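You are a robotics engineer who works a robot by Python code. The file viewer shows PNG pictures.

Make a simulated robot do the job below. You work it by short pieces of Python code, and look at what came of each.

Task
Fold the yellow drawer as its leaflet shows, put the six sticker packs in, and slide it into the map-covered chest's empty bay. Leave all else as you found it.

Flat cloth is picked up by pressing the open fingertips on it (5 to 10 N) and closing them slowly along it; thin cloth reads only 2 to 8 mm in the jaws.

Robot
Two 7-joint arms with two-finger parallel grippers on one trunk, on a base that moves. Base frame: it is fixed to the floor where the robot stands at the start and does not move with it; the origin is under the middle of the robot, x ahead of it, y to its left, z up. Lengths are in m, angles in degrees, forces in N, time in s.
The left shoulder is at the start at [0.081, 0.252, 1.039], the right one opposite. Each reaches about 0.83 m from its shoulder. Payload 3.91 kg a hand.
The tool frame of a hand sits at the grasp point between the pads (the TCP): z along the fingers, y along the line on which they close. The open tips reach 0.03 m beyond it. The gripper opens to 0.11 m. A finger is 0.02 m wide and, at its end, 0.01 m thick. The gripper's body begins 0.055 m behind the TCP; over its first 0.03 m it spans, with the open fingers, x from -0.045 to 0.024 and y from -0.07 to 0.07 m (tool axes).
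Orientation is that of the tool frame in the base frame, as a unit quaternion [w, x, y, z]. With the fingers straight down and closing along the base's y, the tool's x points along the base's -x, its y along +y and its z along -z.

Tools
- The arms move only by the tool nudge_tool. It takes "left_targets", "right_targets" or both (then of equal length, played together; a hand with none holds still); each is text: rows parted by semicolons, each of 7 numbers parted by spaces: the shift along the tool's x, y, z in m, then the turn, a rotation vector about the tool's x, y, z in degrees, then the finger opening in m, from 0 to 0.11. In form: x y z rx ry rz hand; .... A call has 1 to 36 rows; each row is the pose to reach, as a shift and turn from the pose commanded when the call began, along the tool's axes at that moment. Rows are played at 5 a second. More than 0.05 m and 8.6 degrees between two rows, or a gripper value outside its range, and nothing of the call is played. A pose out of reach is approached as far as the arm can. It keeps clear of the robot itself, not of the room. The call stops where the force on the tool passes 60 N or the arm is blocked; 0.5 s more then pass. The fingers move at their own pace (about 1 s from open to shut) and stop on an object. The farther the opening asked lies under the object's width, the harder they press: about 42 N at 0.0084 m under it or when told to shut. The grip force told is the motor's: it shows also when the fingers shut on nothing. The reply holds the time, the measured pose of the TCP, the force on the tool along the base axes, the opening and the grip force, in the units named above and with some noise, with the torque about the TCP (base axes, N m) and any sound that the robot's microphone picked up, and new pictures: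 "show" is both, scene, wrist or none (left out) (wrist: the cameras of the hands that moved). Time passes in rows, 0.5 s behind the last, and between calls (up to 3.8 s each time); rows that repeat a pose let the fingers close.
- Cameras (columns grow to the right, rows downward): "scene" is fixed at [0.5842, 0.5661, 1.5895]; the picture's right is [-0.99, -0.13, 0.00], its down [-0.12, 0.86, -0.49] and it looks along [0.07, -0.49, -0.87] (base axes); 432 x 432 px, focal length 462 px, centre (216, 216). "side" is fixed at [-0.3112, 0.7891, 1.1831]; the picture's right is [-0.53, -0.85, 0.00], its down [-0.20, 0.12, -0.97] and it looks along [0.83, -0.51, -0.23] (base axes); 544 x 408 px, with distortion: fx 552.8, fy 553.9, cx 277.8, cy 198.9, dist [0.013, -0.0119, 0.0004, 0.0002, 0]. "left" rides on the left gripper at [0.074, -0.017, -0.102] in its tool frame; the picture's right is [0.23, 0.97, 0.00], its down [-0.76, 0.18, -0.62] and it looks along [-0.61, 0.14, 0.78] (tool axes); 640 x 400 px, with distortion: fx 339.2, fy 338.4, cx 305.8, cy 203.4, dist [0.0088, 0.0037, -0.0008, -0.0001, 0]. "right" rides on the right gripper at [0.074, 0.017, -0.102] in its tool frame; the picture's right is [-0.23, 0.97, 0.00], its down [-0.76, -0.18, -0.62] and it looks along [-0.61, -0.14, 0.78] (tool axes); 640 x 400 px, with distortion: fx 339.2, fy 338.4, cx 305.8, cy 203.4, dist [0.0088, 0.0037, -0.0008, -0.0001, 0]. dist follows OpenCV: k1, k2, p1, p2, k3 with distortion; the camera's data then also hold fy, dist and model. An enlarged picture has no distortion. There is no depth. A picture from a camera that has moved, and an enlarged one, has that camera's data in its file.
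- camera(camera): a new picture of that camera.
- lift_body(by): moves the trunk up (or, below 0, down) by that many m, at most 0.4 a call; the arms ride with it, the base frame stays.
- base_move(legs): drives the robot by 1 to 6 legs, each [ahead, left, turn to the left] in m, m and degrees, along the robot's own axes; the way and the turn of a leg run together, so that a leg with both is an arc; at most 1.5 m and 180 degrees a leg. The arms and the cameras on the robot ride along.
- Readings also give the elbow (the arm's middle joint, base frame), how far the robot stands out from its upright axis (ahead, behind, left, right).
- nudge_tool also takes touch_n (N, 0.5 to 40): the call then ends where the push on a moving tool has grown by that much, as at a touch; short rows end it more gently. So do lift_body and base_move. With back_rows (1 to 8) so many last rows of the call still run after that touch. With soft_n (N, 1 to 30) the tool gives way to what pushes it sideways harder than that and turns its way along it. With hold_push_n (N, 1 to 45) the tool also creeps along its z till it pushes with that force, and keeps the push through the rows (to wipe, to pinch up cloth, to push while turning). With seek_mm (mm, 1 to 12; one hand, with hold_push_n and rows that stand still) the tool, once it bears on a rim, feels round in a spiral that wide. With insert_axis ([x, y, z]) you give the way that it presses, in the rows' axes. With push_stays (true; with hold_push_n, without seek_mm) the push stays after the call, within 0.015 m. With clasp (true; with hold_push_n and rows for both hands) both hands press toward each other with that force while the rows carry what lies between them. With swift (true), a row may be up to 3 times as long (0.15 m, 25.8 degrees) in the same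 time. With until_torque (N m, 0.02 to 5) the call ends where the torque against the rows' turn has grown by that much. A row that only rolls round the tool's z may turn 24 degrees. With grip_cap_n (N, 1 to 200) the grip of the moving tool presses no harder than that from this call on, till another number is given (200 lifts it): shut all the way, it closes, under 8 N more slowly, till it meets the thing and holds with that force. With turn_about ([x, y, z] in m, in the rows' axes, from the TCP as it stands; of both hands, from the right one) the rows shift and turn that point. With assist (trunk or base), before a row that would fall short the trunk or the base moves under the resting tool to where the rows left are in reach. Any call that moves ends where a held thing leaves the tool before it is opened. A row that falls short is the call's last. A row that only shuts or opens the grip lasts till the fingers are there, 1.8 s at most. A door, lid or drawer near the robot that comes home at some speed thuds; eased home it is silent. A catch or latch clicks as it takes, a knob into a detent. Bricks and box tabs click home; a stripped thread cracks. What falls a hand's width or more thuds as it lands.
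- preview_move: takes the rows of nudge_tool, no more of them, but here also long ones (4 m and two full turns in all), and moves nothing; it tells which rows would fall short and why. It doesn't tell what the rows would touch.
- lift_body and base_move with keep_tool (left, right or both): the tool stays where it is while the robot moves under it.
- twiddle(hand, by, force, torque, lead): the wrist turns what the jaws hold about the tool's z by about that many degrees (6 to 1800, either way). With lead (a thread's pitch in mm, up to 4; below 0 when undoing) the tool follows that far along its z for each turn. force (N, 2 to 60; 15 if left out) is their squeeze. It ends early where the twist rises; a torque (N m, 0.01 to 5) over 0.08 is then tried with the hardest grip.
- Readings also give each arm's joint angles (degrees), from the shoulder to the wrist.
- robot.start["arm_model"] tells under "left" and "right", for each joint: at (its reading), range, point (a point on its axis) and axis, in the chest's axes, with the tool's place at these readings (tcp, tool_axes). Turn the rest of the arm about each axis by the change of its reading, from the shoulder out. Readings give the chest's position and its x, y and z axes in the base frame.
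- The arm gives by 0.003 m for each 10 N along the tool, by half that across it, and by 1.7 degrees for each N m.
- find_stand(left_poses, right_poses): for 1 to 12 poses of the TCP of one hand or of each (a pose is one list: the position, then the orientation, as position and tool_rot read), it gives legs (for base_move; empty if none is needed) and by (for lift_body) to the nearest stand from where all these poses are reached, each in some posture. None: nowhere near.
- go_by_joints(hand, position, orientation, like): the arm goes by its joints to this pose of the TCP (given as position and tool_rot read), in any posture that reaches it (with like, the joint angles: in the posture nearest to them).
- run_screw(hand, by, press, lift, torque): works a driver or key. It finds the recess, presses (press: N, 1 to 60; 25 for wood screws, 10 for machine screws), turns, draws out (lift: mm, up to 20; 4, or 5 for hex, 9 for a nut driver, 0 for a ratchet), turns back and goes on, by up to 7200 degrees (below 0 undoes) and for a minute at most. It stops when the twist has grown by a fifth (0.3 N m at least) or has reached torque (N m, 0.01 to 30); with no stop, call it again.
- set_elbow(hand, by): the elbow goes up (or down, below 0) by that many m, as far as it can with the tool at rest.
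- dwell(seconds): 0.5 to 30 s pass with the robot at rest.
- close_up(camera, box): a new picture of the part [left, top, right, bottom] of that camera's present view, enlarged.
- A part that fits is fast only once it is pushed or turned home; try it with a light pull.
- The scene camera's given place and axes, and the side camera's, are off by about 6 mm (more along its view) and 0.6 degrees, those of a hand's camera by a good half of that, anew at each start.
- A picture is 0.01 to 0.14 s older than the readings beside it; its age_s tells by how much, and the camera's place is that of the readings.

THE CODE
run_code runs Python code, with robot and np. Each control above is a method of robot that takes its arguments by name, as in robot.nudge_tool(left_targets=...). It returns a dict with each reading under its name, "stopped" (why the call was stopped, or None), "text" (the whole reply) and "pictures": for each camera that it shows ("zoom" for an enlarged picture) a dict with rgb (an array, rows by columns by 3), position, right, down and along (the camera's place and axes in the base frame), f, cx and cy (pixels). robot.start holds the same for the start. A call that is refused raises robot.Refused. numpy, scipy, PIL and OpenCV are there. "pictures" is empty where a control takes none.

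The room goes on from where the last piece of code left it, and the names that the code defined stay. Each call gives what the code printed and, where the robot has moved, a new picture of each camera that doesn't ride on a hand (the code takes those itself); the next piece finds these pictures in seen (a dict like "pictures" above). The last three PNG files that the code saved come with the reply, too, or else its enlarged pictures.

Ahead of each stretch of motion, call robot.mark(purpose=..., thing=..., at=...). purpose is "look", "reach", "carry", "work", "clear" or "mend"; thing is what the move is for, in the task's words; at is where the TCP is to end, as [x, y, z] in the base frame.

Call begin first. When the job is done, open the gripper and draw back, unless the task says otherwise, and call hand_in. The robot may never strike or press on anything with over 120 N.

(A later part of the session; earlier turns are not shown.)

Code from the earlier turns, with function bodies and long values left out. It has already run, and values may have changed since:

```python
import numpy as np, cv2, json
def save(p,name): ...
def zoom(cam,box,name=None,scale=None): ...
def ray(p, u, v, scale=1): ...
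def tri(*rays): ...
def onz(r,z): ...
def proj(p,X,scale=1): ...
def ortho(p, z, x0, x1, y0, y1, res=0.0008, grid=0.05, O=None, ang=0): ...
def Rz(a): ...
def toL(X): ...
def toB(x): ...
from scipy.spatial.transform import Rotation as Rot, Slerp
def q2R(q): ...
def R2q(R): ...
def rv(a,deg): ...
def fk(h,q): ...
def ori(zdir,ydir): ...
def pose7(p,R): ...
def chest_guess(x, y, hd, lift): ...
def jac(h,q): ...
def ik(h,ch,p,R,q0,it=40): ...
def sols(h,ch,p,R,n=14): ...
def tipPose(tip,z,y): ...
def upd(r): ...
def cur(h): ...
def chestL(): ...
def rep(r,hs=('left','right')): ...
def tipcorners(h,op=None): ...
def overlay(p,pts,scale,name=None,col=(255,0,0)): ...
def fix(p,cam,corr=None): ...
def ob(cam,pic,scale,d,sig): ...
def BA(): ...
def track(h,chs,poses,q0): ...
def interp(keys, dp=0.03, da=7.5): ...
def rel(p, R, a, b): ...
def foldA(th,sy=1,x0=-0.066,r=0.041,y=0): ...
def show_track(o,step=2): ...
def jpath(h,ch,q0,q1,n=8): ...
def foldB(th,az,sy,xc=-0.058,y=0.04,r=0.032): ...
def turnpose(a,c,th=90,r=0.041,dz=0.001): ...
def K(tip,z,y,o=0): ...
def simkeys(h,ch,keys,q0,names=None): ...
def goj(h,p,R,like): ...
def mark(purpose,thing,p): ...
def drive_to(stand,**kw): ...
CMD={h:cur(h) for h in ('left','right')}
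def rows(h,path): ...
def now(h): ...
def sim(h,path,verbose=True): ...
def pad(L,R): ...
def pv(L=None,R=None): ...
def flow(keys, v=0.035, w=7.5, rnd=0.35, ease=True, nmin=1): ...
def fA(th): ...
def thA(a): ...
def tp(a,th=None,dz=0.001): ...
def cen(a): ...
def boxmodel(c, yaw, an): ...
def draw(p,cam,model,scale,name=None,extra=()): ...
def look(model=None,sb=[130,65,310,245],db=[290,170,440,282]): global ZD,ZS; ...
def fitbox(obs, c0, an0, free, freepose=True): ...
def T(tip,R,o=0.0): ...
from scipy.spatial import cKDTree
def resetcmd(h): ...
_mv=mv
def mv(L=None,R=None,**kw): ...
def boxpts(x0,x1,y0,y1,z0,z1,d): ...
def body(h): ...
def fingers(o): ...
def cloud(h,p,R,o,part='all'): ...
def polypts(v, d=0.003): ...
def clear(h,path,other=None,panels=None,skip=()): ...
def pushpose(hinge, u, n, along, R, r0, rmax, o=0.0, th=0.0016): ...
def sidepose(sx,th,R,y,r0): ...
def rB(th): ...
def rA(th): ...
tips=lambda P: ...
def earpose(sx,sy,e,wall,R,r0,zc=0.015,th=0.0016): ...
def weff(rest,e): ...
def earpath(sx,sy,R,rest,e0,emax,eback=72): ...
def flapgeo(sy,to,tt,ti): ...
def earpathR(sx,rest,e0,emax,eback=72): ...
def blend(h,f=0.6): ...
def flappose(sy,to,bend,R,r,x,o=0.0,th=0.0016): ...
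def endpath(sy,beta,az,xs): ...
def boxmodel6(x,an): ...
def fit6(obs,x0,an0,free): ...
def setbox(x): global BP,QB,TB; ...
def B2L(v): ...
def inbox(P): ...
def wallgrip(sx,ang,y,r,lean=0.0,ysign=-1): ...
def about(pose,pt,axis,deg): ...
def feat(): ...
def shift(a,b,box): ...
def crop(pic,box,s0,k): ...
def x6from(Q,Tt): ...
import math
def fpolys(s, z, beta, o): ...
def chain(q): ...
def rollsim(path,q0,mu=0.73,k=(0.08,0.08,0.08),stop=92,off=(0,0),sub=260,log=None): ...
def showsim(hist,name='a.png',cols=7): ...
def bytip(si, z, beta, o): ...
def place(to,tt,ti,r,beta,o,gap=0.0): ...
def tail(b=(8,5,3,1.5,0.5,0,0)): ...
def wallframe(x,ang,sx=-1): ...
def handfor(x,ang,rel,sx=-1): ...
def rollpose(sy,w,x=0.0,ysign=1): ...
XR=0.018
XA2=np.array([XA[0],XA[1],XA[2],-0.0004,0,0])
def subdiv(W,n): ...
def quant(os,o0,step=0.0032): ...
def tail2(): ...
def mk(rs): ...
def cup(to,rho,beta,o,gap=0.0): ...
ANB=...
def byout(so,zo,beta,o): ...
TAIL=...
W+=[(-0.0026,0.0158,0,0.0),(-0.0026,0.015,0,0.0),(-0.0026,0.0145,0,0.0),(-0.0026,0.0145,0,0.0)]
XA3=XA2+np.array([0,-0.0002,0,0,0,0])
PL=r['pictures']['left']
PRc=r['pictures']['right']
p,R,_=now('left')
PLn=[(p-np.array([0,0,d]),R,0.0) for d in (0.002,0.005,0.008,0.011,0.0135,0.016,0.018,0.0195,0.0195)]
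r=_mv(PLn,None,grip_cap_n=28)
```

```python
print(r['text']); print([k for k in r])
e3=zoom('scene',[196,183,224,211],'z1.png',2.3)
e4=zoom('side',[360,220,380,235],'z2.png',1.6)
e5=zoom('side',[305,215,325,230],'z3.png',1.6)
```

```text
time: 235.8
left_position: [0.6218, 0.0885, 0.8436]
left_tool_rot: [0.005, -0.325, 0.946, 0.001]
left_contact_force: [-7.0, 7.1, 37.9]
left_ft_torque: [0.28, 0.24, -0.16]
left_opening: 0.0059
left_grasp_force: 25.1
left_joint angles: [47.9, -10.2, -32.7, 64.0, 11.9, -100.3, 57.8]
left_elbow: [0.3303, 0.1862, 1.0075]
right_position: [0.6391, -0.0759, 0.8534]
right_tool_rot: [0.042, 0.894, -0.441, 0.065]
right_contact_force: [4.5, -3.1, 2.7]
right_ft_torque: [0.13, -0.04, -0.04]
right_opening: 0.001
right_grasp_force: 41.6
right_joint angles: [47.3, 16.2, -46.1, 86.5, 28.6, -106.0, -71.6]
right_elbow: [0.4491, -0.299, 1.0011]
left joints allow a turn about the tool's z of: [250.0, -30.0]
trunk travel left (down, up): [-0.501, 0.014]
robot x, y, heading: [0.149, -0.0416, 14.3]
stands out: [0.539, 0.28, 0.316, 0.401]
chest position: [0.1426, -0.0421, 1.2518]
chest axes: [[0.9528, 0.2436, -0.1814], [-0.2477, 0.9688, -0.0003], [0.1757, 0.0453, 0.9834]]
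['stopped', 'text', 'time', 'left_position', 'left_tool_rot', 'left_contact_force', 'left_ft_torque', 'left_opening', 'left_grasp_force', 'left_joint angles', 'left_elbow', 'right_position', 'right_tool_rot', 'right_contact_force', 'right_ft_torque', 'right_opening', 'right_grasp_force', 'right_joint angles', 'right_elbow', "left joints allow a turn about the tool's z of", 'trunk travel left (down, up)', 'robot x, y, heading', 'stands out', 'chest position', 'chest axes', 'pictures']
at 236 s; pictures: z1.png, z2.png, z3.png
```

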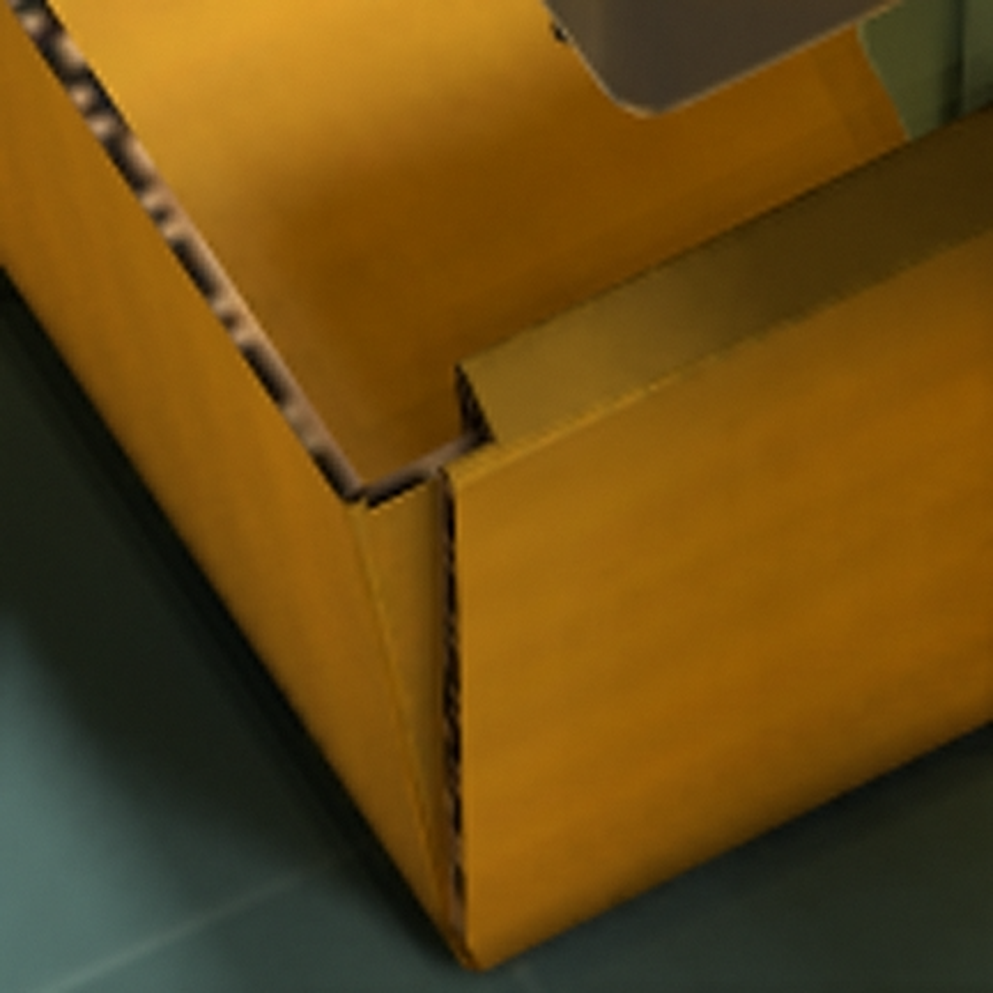

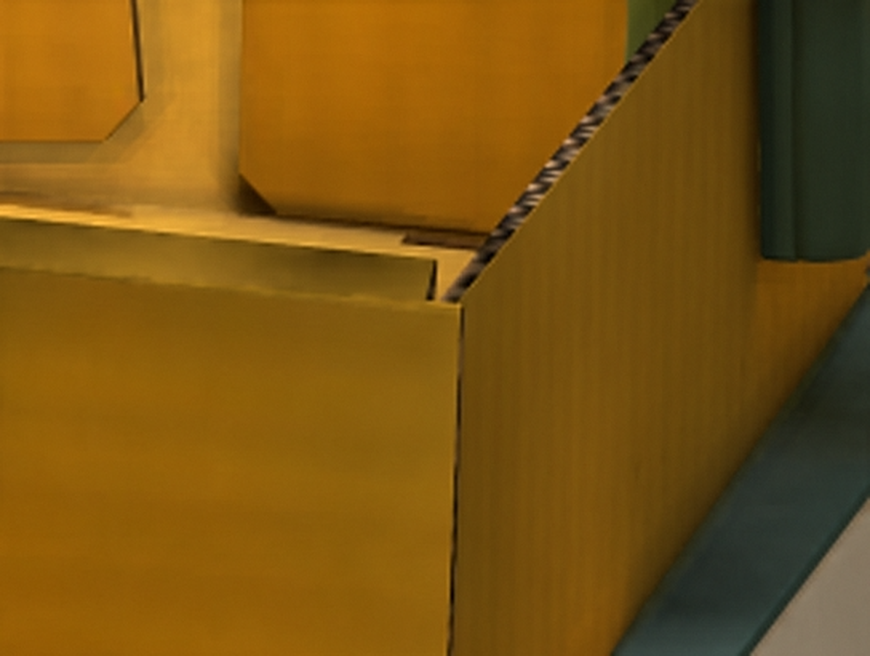

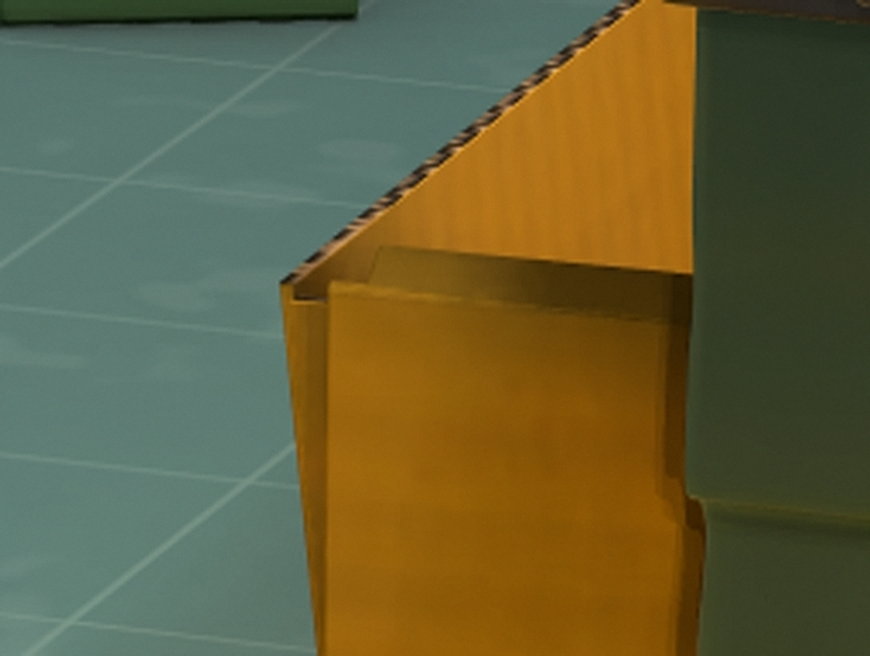

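```python
a=fix(e3,'scene'); b=fix(e5,'side')
pts={}
for nm,u1,u2 in [('outer top',(455,478),(330,283)),('strip out',(493,440),(367,286)),('strip in',(460,365),(379,246)),('A top',(352,497),(283,286)),('ear root top',(368,503),(295,299))]:
    X,e=tri(ray(a,*u1,2.3),ray(b,*u2,1.6)); pts[nm]=inbox(toL(X)); print(nm,(pts[nm]*1000).round(1),np.round(e,4))
d=pts['strip in']-pts['strip out']; print(d*1000,np.degrees(np.arctan2(d[2],-d[1])))
```

```text
outer top [ 66.4 101.5  53.8] [0.0001 0.0001]
strip out [ 63.4 100.3  53.5] [0.0001 0.0001]
strip in [63.4 96.8 56.2] [0.0001 0.0001]
A top [71.5 99.  52.4] [0.0002 0.0002]
ear root top [70.5 99.1 51.3] [0. 0.]
[ 0.009  -3.4804  2.7377] 38.18808586011008
at 236 s; pictures: none, as the robot has not moved
```

```python
CMD['left']=(PLn[-1][0].copy(),PLn[-1][1].copy())
XA4=XA3+np.array([0,0.0005,0,0,0,0]); setbox(XA4); pm,Rm=cur('left'); print('L tip',inbox(pm+0.03*Rm[:,2])); XR=0.0195
def cupo(beta,zo,extra=0.0,so=0.0012,zt=0.056):
    b=math.radians(beta); return byout(so,zo,beta,0.0062*math.cos(b)+(zt-zo)*math.sin(b)+extra)
WL=[(-0.0028,0.003,0,0.0),(-0.0028,0.009,0,0.0),cupo(3,0.013,0.002),cupo(9,0.018,0.001),cupo(16,0.022,0.001),cupo(23,0.024,0.001),cupo(30,0.025,0.0005),cupo(37,0.025,0.0005),cupo(44,0.025),cupo(49,0.025),cupo(50,0.025)]
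S=np.array(WL); S[:,3]=quant(S[:,3],0); print((S*[1000,1000,1,1000]).round(1))
PLn=[rollpose(1,w,XR) for w in S]
def sweep(sy,phi,r,gam,x,o,ysign,gap=0.0,tt=55):
    J,D=chain(np.radians([90,tt,90+phi-tt])); u=np.array([0,sy*D[2][0],D[2][1]]); n=np.array([0,-sy*D[2][1],D[2][0]]); H=np.array([x,sy*(0.1005+J[2][0]),0.0012+J[2][1]])
    g=np.radians(gam); Rb=ori([0,sy*np.sin(g),-np.cos(g)],[ysign,0,0]); cs=np.array([[0.009,0,0],[-0.009,0,0]])@Rb.T; v=cs[np.argmax(cs@n)]
    return T(B2L(H+u*r-n*(0.0008+0.0005+gap)-v),QB@Rb,o)
pr,Rr=CMD['right']; print((QB.T@Rr).round(2))
SW=[sweep(1,5,0.042,32,XR,0.036,-1),sweep(1,25,0.040,34,XR,0.036,-1),sweep(1,45,0.039,35,XR,0.036,-1),sweep(1,65,0.038,35,XR,0.036,-1),sweep(1,80,0.037,35,XR,0.036,-1),sweep(1,90,0.036,35,XR,0.036,-1,-0.0015)]
sl=Slerp([0,1],Rot.from_matrix([Rr,SW[0][1]]))
kR=[(pr,Rr,0.018),(pr+np.array([0,0.004,0.042]),sl(0.15).as_matrix(),0.02),T(B2L([-0.02,0.015,0.074]),sl(0.65).as_matrix(),0.036)]+SW
PRn=[(pr,Rr,0.018)]+flow(kR[:4],v=0.022,w=7)+flow(kR[3:],v=0.009,w=7)
ANB.update(A=84,B=88,tl=55,il=80); MB=boxmodel6(XA4,ANB)
clear('right',PRn,other=PLn[-1],panels=MB,skip=('il','tl'))
print([round(float(cKDTree(cloud('left',*PLn[-1])).query(cloud('right',*a))[0].min()),3) for a in PRn])
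pv(L=PLn); pv(R=PRn)
```

```text
L tip [0.0203 0.0971 0.012 ]
[[-2.8  3.   0.   0. ]
 [-2.8  9.   0.   0. ]
 [-4.  13.3  3.  10.4]
 [-5.3 19.   9.  10.4]
 [-6.6 24.3 16.  16.3]
 [-7.6 27.8 23.  16.3]
 [-8.1 30.3 30.  21.4]
 [-8.4 32.3 37.  21.4]
 [-8.1 34.  44.  26. ]
 [-7.8 35.4 49.  26. ]
 [-7.7 35.6 50.  26. ]]
[[ 0.   -1.   -0.02]
 [-0.99 -0.   -0.15]
 [ 0.15  0.02 -0.99]]
clearance {'hand': 0.009, 'table': 0.009, 'wall': 0.148, 'base': 0.008, 'A': 0.016, 'Al': 0.001, 'Ar': 0.014, 'B': 0.006, 'Bl': 0.001, 'Br': 0.018, 'ol': 0.003}
[0.102, 0.106, 0.11, 0.107, 0.088, 0.068, 0.051, 0.034, 0.018, 0.014, 0.011, 0.009, 0.012, 0.018, 0.022, 0.019, 0.015, 0.01, 0.009]
sim left 11 rows; end q [ 26.  -2. -14.  89.  41. -72.  37.] maxerr 0.0002 elbow y min 0.370 wrist y min 0.118 end elbow [-0.26  0.46  0.13]
preview: every row is in reach
sim right 19 rows; end q [ 53.  -2. -29.  52.  53. -91. -90.] maxerr 0.0002 elbow y min -0.096 wrist y min -0.043 end elbow [-0.32 -0.01  0.22]
preview: every row is in reach
at 236 s; pictures: scene, side
```

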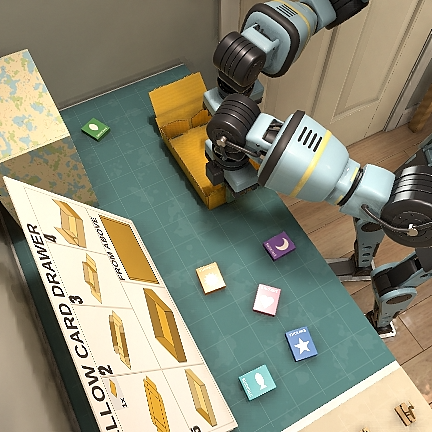

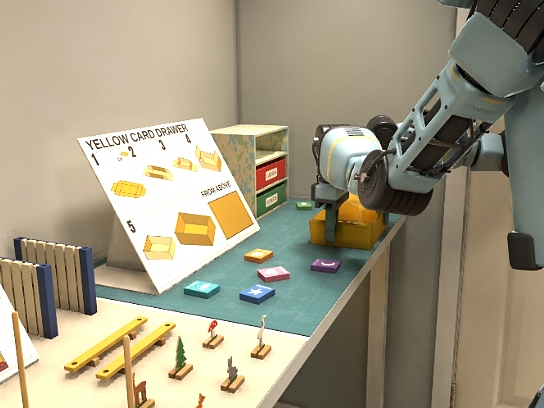

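```python
WL=[(-0.003,0.003,0,0.0),(-0.003,0.009,0,0.0),(-0.003,0.0105,0,0.0105)]+[byout(0.001,zo,b,o) for b,zo,o in [(4,0.014,0.0105),(11,0.019,0.0142),(19,0.023,0.0178),(27,0.0245,0.0212),(35,0.025,0.0245),(43,0.0255,0.028),(49,0.025,0.028),(50,0.023,0.028),(50,0.021,0.028),(50,0.021,0.028)]]
PLn=[rollpose(1,w,XR) for w in WL]
mark('work','yellow drawer, left top fold',PLn[-1][0]); r=_mv(PLn,None); rep(r,('right',))
r=upd(robot.camera(camera='left')); PL=r['pictures']['left']; draw(PL,'left',{},2,'l.png')
ANB.update(tl=55,il=80); MB=boxmodel6(XA4,ANB); ZS=zoom('scene',[180,140,260,220]); draw(ZS,'scene',MB,2.3,'z1.png')
e1=zoom('side',[303,212,379,269],'z2.png',2)
```

```text
left off by [1.6 0.3 1.2] mm 0.39 deg
t 238.5 stopped: None
left tcp [-0.0098  0.1359  0.053 ] tip [-0.0092  0.1128  0.0339] z [ 0.022 -0.77  -0.638] y [-0.016  0.638 -0.77 ] 
    F [1.3 1.1 2.1] T [ 0.01 -0.02  0.  ] open 0.0283 grip 0.8 elbow [-0.26   0.466  0.134] q [25.5, -0.9, -14.6, 88.5, 42.4, -71.3, 36.5]
  | left joints allow a turn about the tool's z of: [360.0, -30.0]
t 238.5 stopped: None
right tcp [-0.0927 -0.0256  0.0502] tip [-0.0932 -0.0303  0.0206] z [-0.017 -0.155 -0.988] y [-1.    -0.017  0.02 ] 
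    F [-0.6 -3.   1.2] T [ 0.03 -0.02 -0.1 ] open 0.001 grip 41.6 elbow [-0.38  -0.088  0.199] q [47.3, 16.1, -46.1, 86.4, 28.6, -106.1, -71.6]
  | left joints allow a turn about the tool's z of: [360.0, -30.0]
at 238 s; pictures: scene, side, l.png, z1.png, z2.png
```

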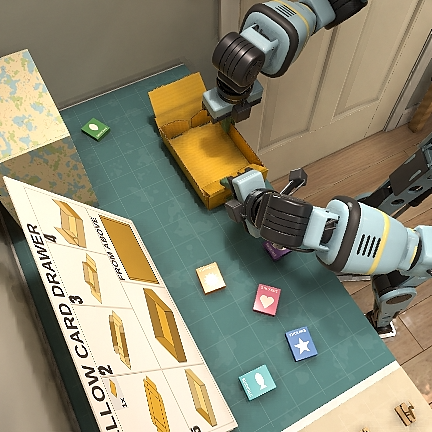

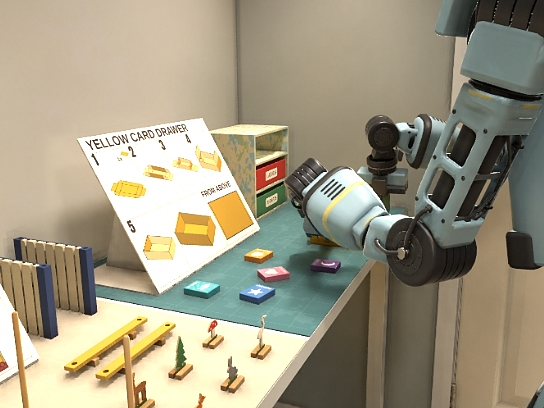

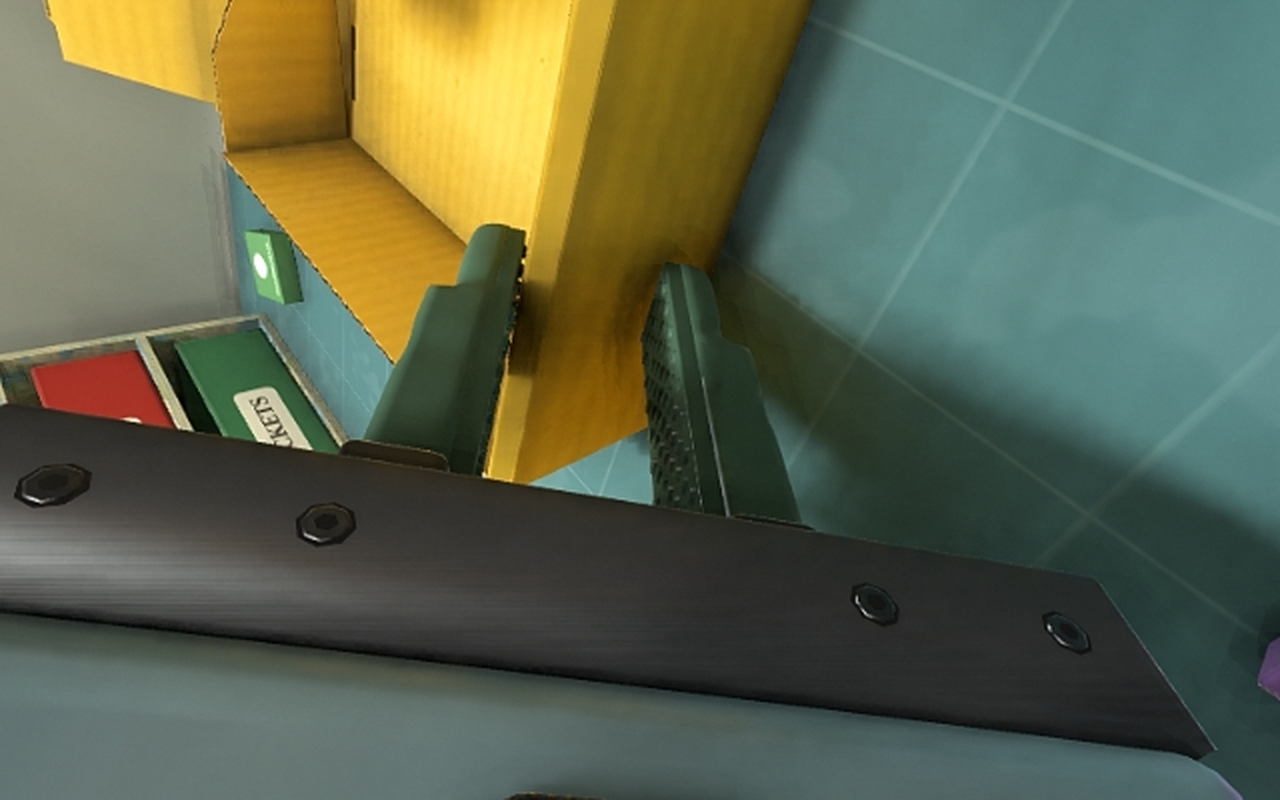

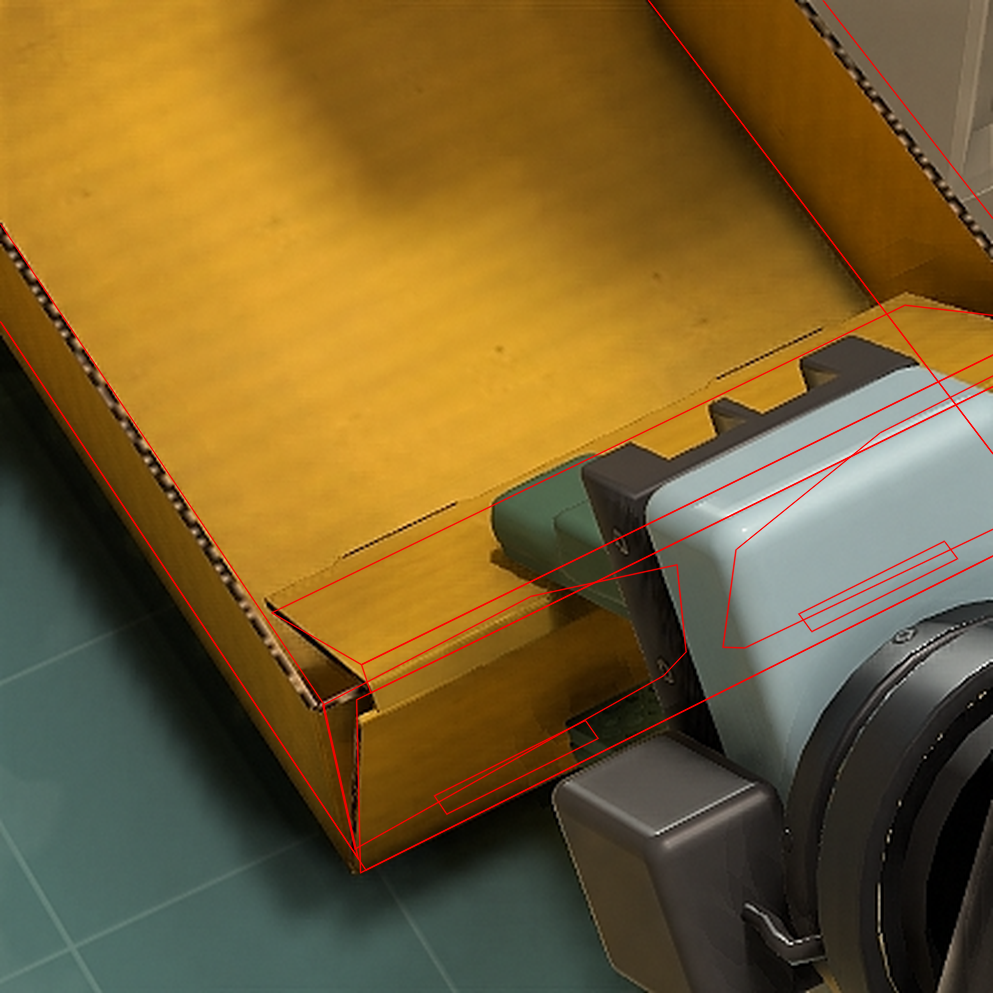

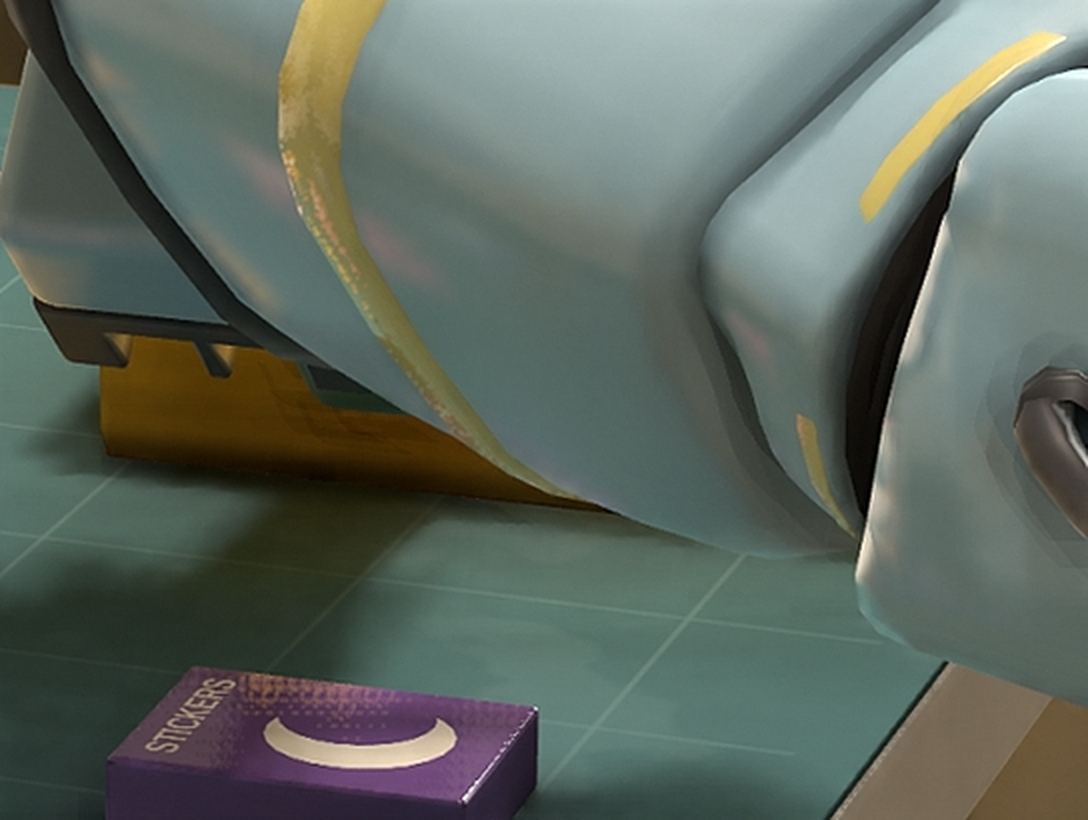

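```python
pm,Rm=cur('left'); XL=inbox(pm)[0]; print(XL)
resetcmd('right'); pr,Rr=CMD['right']; oR=0.040
SW=[sweep(1,22,0.042,33,XL,oR,-1),sweep(1,45,0.040,35,XL,oR,-1),sweep(1,65,0.038,35,XL,oR,-1),sweep(1,80,0.037,35,XL,oR,-1),sweep(1,90,0.036,35,XL,oR,-1,-0.0015)]
sl=Slerp([0,1],Rot.from_matrix([Rr,SW[0][1]]))
kR=[(pr,Rr,0.018),(pr+np.array([0,0.004,0.042]),sl(0.15).as_matrix(),0.018),T(B2L([-0.012,0.01,0.072]),sl(0.65).as_matrix(),oR),T(B2L([XL,0.042,0.056]),SW[0][1],oR)]+SW
PRn=[(pr,Rr,0.0)]*2+[(pr,Rr,0.018)]+flow(kR[:5],v=0.02,w=7)+flow(kR[4:],v=0.009,w=7)
os_=quant([P[2] for P in PRn],0); os_=[oR if abs(o-oR)<0.0035 else o for o in os_]; PRn=[(P[0],P[1],o) for P,o in zip(PRn,os_)]
PLn=[rollpose(1,byout(so,zo,50,0.028),XR) for so,zo in [(0.0003,0.020),(-0.0005,0.0188)]]
PLn,PRn=pad(PLn,PRn)
CL=cKDTree(cloud('left',*PLn[-1])); print([round(float(CL.query(cloud('right',*a))[0].min()),3) for a in PRn]); print([round(float(CL.query(cloud('right',*a,part='b'))[0].min()),3) for a in PRn],os_)
clear('right',PRn,other=PLn[-1],panels=MB,skip=('il','tl'))
if pv(PLn,PRn):
    mark('work','yellow drawer, left inner wall',PRn[-1][0]); r=_mv(PLn,PRn)
    r=upd(robot.camera(camera='right')); PRc=r['pictures']['right']; draw(PRc,'right',{},2,'r.png')
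    r=upd(robot.camera(camera='left')); PL=r['pictures']['left']; draw(PL,'left',{},2,'l.png')
    ANB.update(tl=70,il=110); MB=boxmodel6(XA4,ANB); ZS=zoom('scene',[180,140,260,220]); draw(ZS,'scene',MB,2.3,'z1.png')
```

```text
0.02110066460498653
[0.1, 0.1, 0.1, 0.103, 0.108, 0.107, 0.091, 0.074, 0.06, 0.046, 0.032, 0.015, 0.009, 0.009, 0.012, 0.017, 0.017, 0.014, 0.011, 0.008, 0.008]
[0.1, 0.1, 0.1, 0.103, 0.108, 0.107, 0.102, 0.099, 0.098, 0.094, 0.09, 0.073, 0.064, 0.065, 0.067, 0.069, 0.068, 0.061, 0.053, 0.046, 0.044] [0, 0, 0.018, 0.018, 0.018, 0.018, 0.027407293292304225, 0.03393982746712497, 0.04, 0.04, 0.04, 0.04, 0.04, 0.04, 0.04, 0.04, 0.04, 0.04, 0.04, 0.04, 0.04]
clearance {'hand': 0.008, 'table': 0.009, 'wall': 0.147, 'base': 0.008, 'A': 0.013, 'Al': 0.0, 'Ar': 0.013, 'B': 0.0, 'Bl': 0.0, 'Br': 0.018, 'ol': 0.003}
sim left 21 rows; end q [ 25.  -1. -15.  88.  42. -71.  37.] maxerr 0.0000 elbow y min 0.465 wrist y min 0.280 end elbow [-0.26  0.46  0.13]
sim right 21 rows; end q [ 53.  -2. -29.  52.  53. -91. -89.] maxerr 0.0002 elbow y min -0.096 wrist y min -0.056 end elbow [-0.31 -0.02  0.22]
preview: every row is in reach
left off by [0.5 2.1 1.7] mm 0.2 deg
right off by [-0.1 -1.5  1.3] mm 0.62 deg
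t 243.3 stopped: None
left tcp [-0.0109  0.1362  0.0513] tip [-0.0103  0.1131  0.0321] z [ 0.019 -0.768 -0.64 ] y [-0.014  0.64  -0.768] 
    F [-0.3  4.   3.9] T [ 0.07  0.01 -0.02] open 0.0283 grip 1.8 elbow [-0.258  0.465  0.133] q [25.6, -1.0, -14.6, 88.1, 42.3, -71.1, 36.4]
right tcp [-0.0089  0.0911  0.0406] tip [-0.0093  0.108   0.0158] z [-0.015  0.565 -0.825] y [-1.    -0.023  0.003] 
    F [ 0.2 -4.1  0.5] T [-0.07 -0.01 -0.03] open 0.0398 grip 0.1 elbow [-0.314 -0.027  0.226] q [54.5, 0.5, -34.9, 51.7, 58.1, -88.4, -87.6]
  | left joints allow a turn about the tool's z of: [360.0, -30.0]
  | right joints allow a turn about the tool's z of: [250.0, -80.0]
at 243 s; pictures: scene, side, r.png, l.png, z1.png
```

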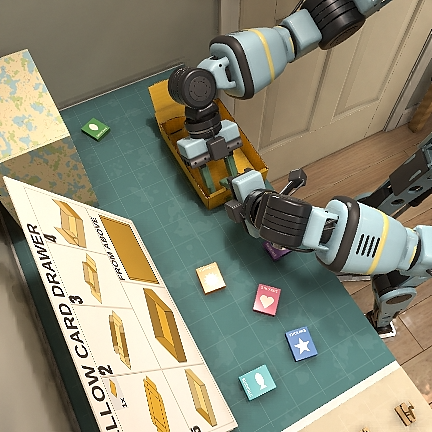

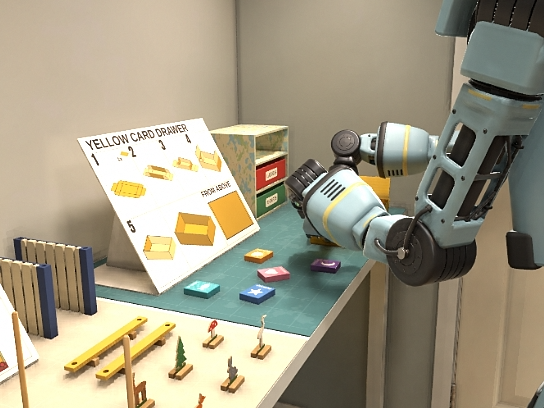

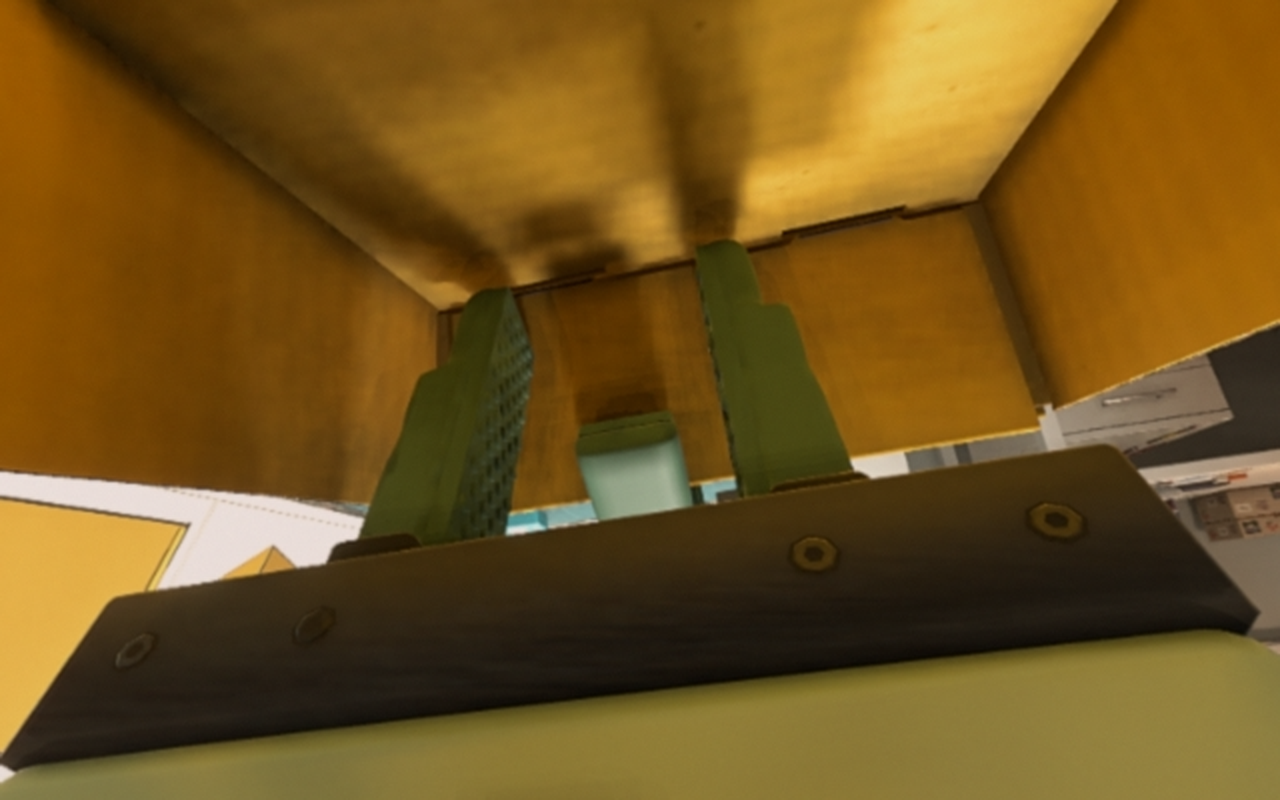

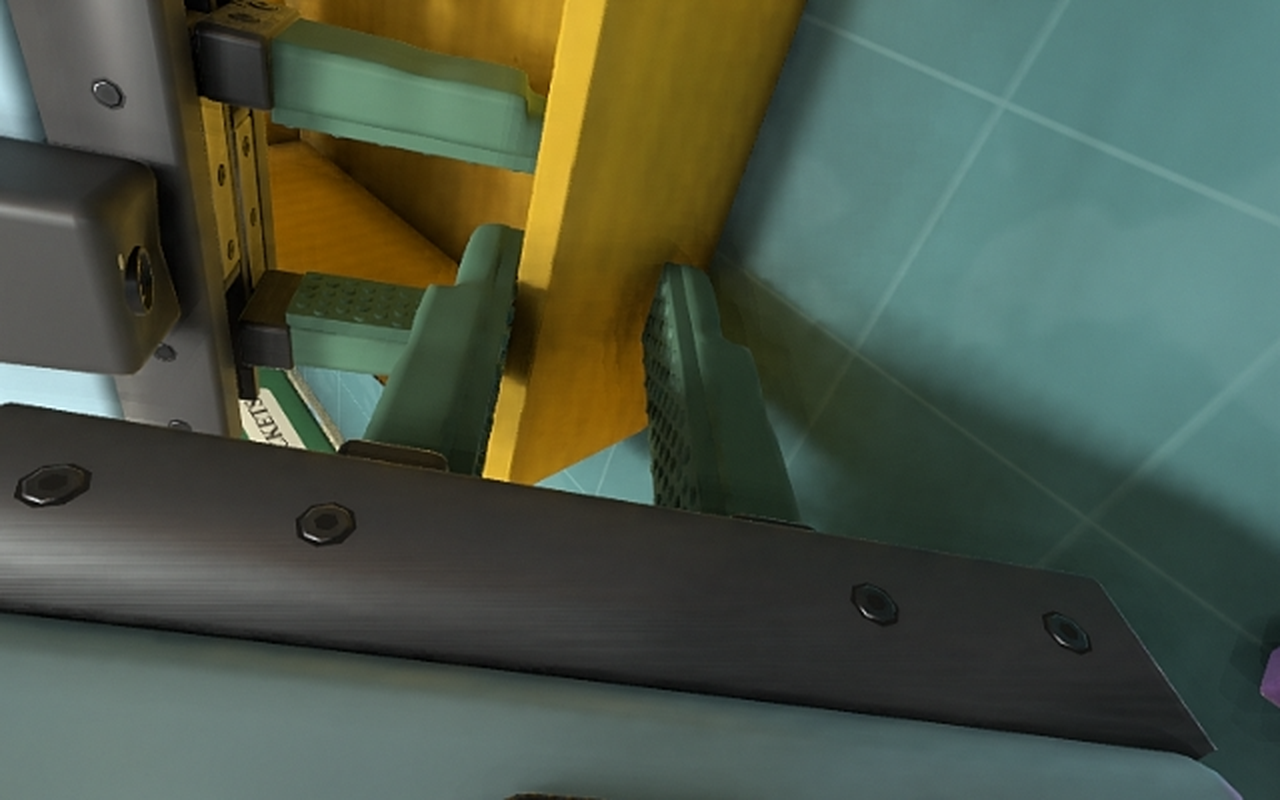

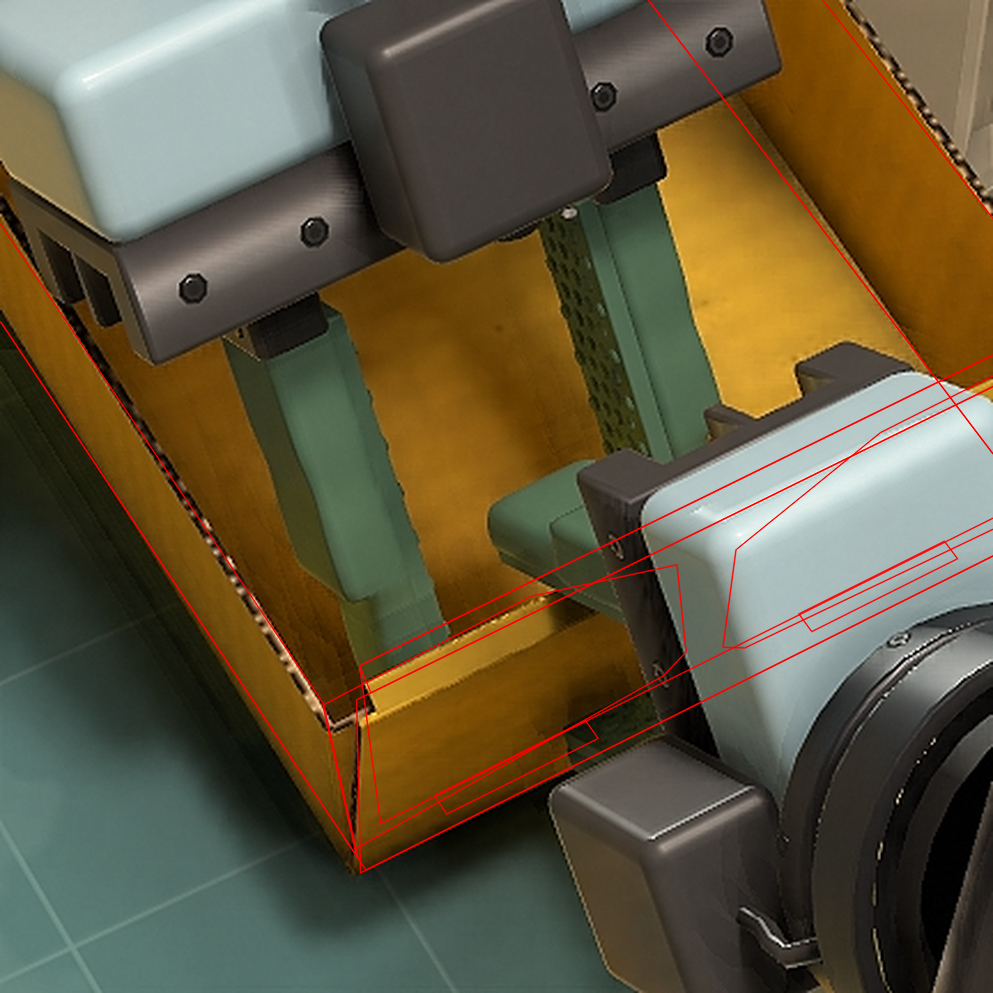

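```python
e6=zoom('right',[370,85,510,172],'a.png',1.6)
p,R,o=now('left'); pr,Rr,orr=now('right')
dn=np.array([0,0,-1.]); inw=-QB[:,1]
PLn=[(p+dn*d+inw*d*0.12,R,o) for d in (0.002,0.004,0.006,0.008,0.010,0.0115,0.0115)]
PRn=[(pr+dn*d,Rr,orr) for d in (0.0003,0.0007,0.0012,0.0017,0.002,0.002,0.002)]
mark('work','yellow drawer, left top fold',p+dn*0.003); r=_mv(PLn,PRn); CMD['left']=PLn[-1][:2]
e7=zoom('right',[370,85,510,172],'b.png',1.6)
ZS=zoom('scene',[180,140,260,220]); draw(ZS,'scene',MB,2.3,'z1.png')
```

```text
(cmd reset to measured)
left off by [1.9 2.5 9.4] mm 0.83 deg
right off by [-1.7 -1.4 -1.5] mm 0.73 deg
t 244.9 stopped: None
left tcp [-0.0095  0.1352  0.0475] tip [-0.0088  0.112   0.0285] z [ 0.022 -0.774 -0.632] y [-0.012  0.632 -0.775] 
    F [-1.   8.1 20.3] T [-0.02  0.   -0.01] open 0.0297 grip 7.3 elbow [-0.259  0.466  0.133] q [25.4, -1.0, -14.5, 87.2, 42.9, -69.9, 35.3]
right tcp [-0.0105  0.0912  0.0358] tip [-0.011   0.1081  0.011 ] z [-0.015  0.563 -0.826] y [-1.    -0.023  0.002] 
    F [ 0.5 -5.2  0.6] T [-0.08 -0.   -0.06] open 0.0398 grip 0.1 elbow [-0.314 -0.027  0.226] q [54.4, 0.5, -34.9, 51.1, 58.1, -88.2, -88.0]
  | left joints allow a turn about the tool's z of: [360.0, -30.0]
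  | right joints allow a turn about the tool's z of: [250.0, -80.0]
at 245 s; pictures: scene, side, a.png, b.png, z1.png
```

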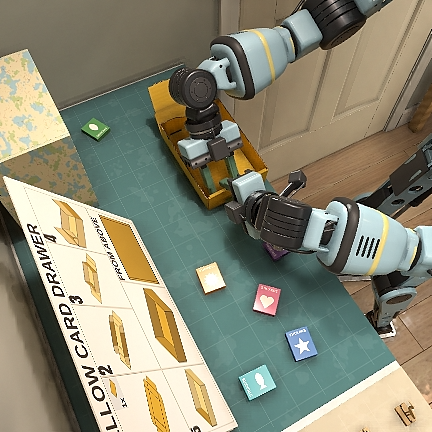

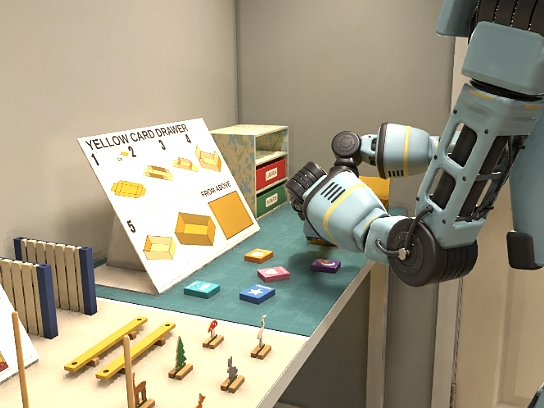

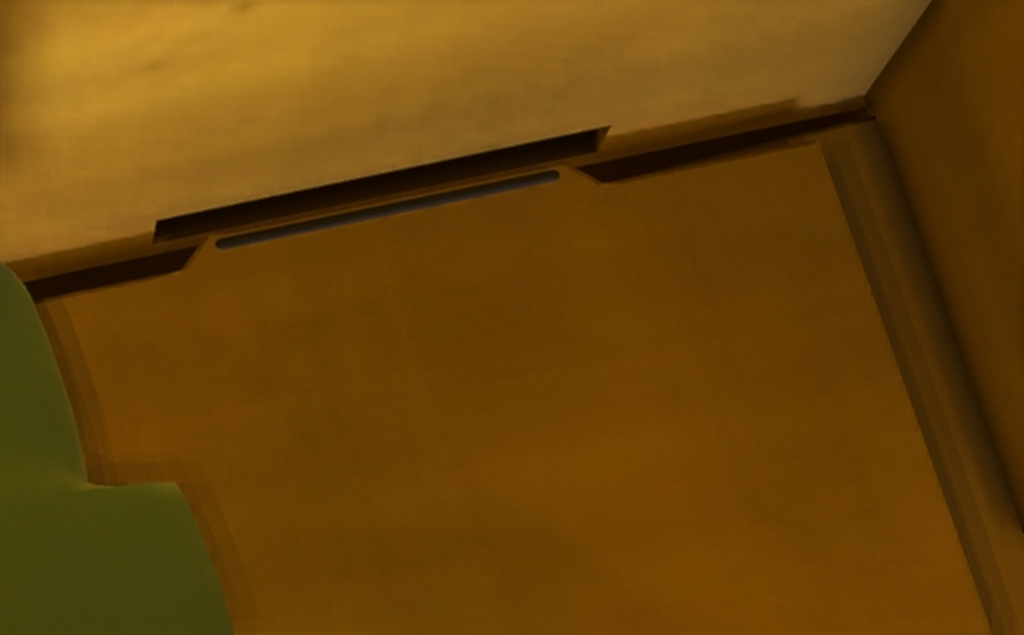

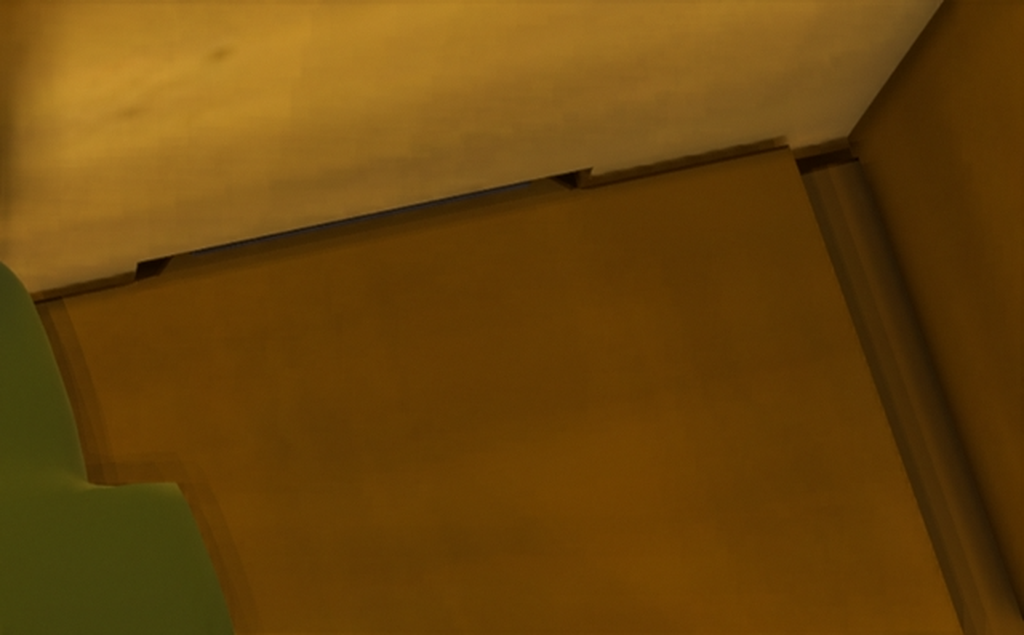

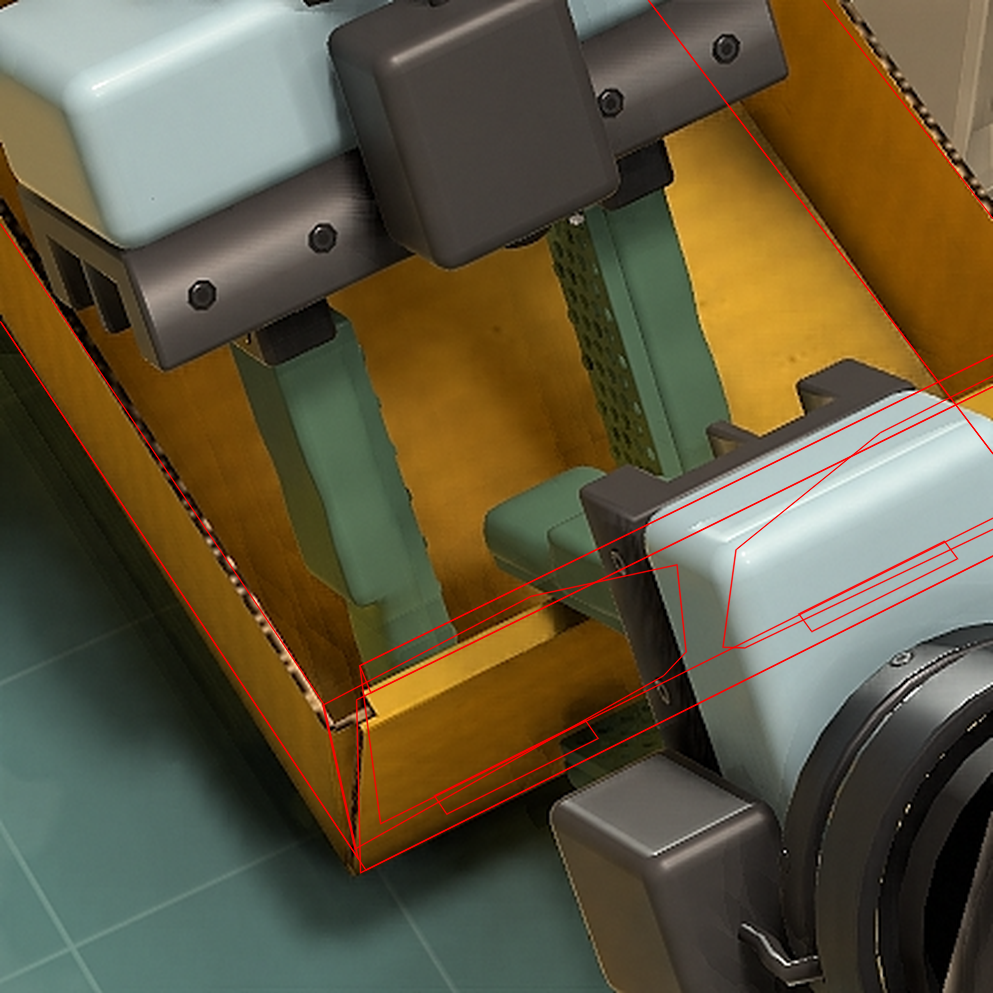

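```python
p,R,o=now('left')
PLn=[(p+dn*d+inw*d*0.3,R,o) for d in (0.0015,0.003,0.0045,0.006,0.006)]
mark('work','yellow drawer, left top fold',cur('left')[0]+dn*0.001); r=_mv(PLn,None); CMD['left']=PLn[-1][:2]; rep(r,('right',))
e7=zoom('right',[370,85,510,172],'b.png',1.6)
r=upd(robot.camera(camera='right')); PRc=r['pictures']['right']; draw(PRc,'right',{},2,'r.png')
ZS=zoom('scene',[180,140,260,220]); draw(ZS,'scene',MB,2.3,'z1.png')
```

```text
(cmd reset to measured)
left off by [ 1.5  3.8 14.6] mm 1.19 deg
t 246.0 stopped: None
left tcp [-0.0098  0.1347  0.0467] tip [-0.0091  0.1114  0.0279] z [ 0.024 -0.778 -0.628] y [-0.01   0.628 -0.778] 
    F [-1.5 12.8 28.7] T [ 0.1   0.11 -0.06] open 0.0303 grip 10.0 elbow [-0.259  0.463  0.13 ] q [25.4, -1.1, -14.5, 86.8, 43.1, -69.5, 34.9]
  | left joints allow a turn about the tool's z of: [360.0, -30.0]
t 246.0 stopped: None
right tcp [-0.011   0.0911  0.0375] tip [-0.0114  0.108   0.0127] z [-0.015  0.563 -0.826] y [-1.    -0.023  0.002] 
    F [ 0.1 -5.4  0.3] T [-0.07  0.   -0.04] open 0.0398 grip 0.0 elbow [-0.314 -0.027  0.226] q [54.5, 0.5, -34.9, 51.1, 58.0, -88.2, -88.0]
  | left joints allow a turn about the tool's z of: [360.0, -30.0]
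at 246 s; pictures: scene, side, b.png, r.png, z1.png
```

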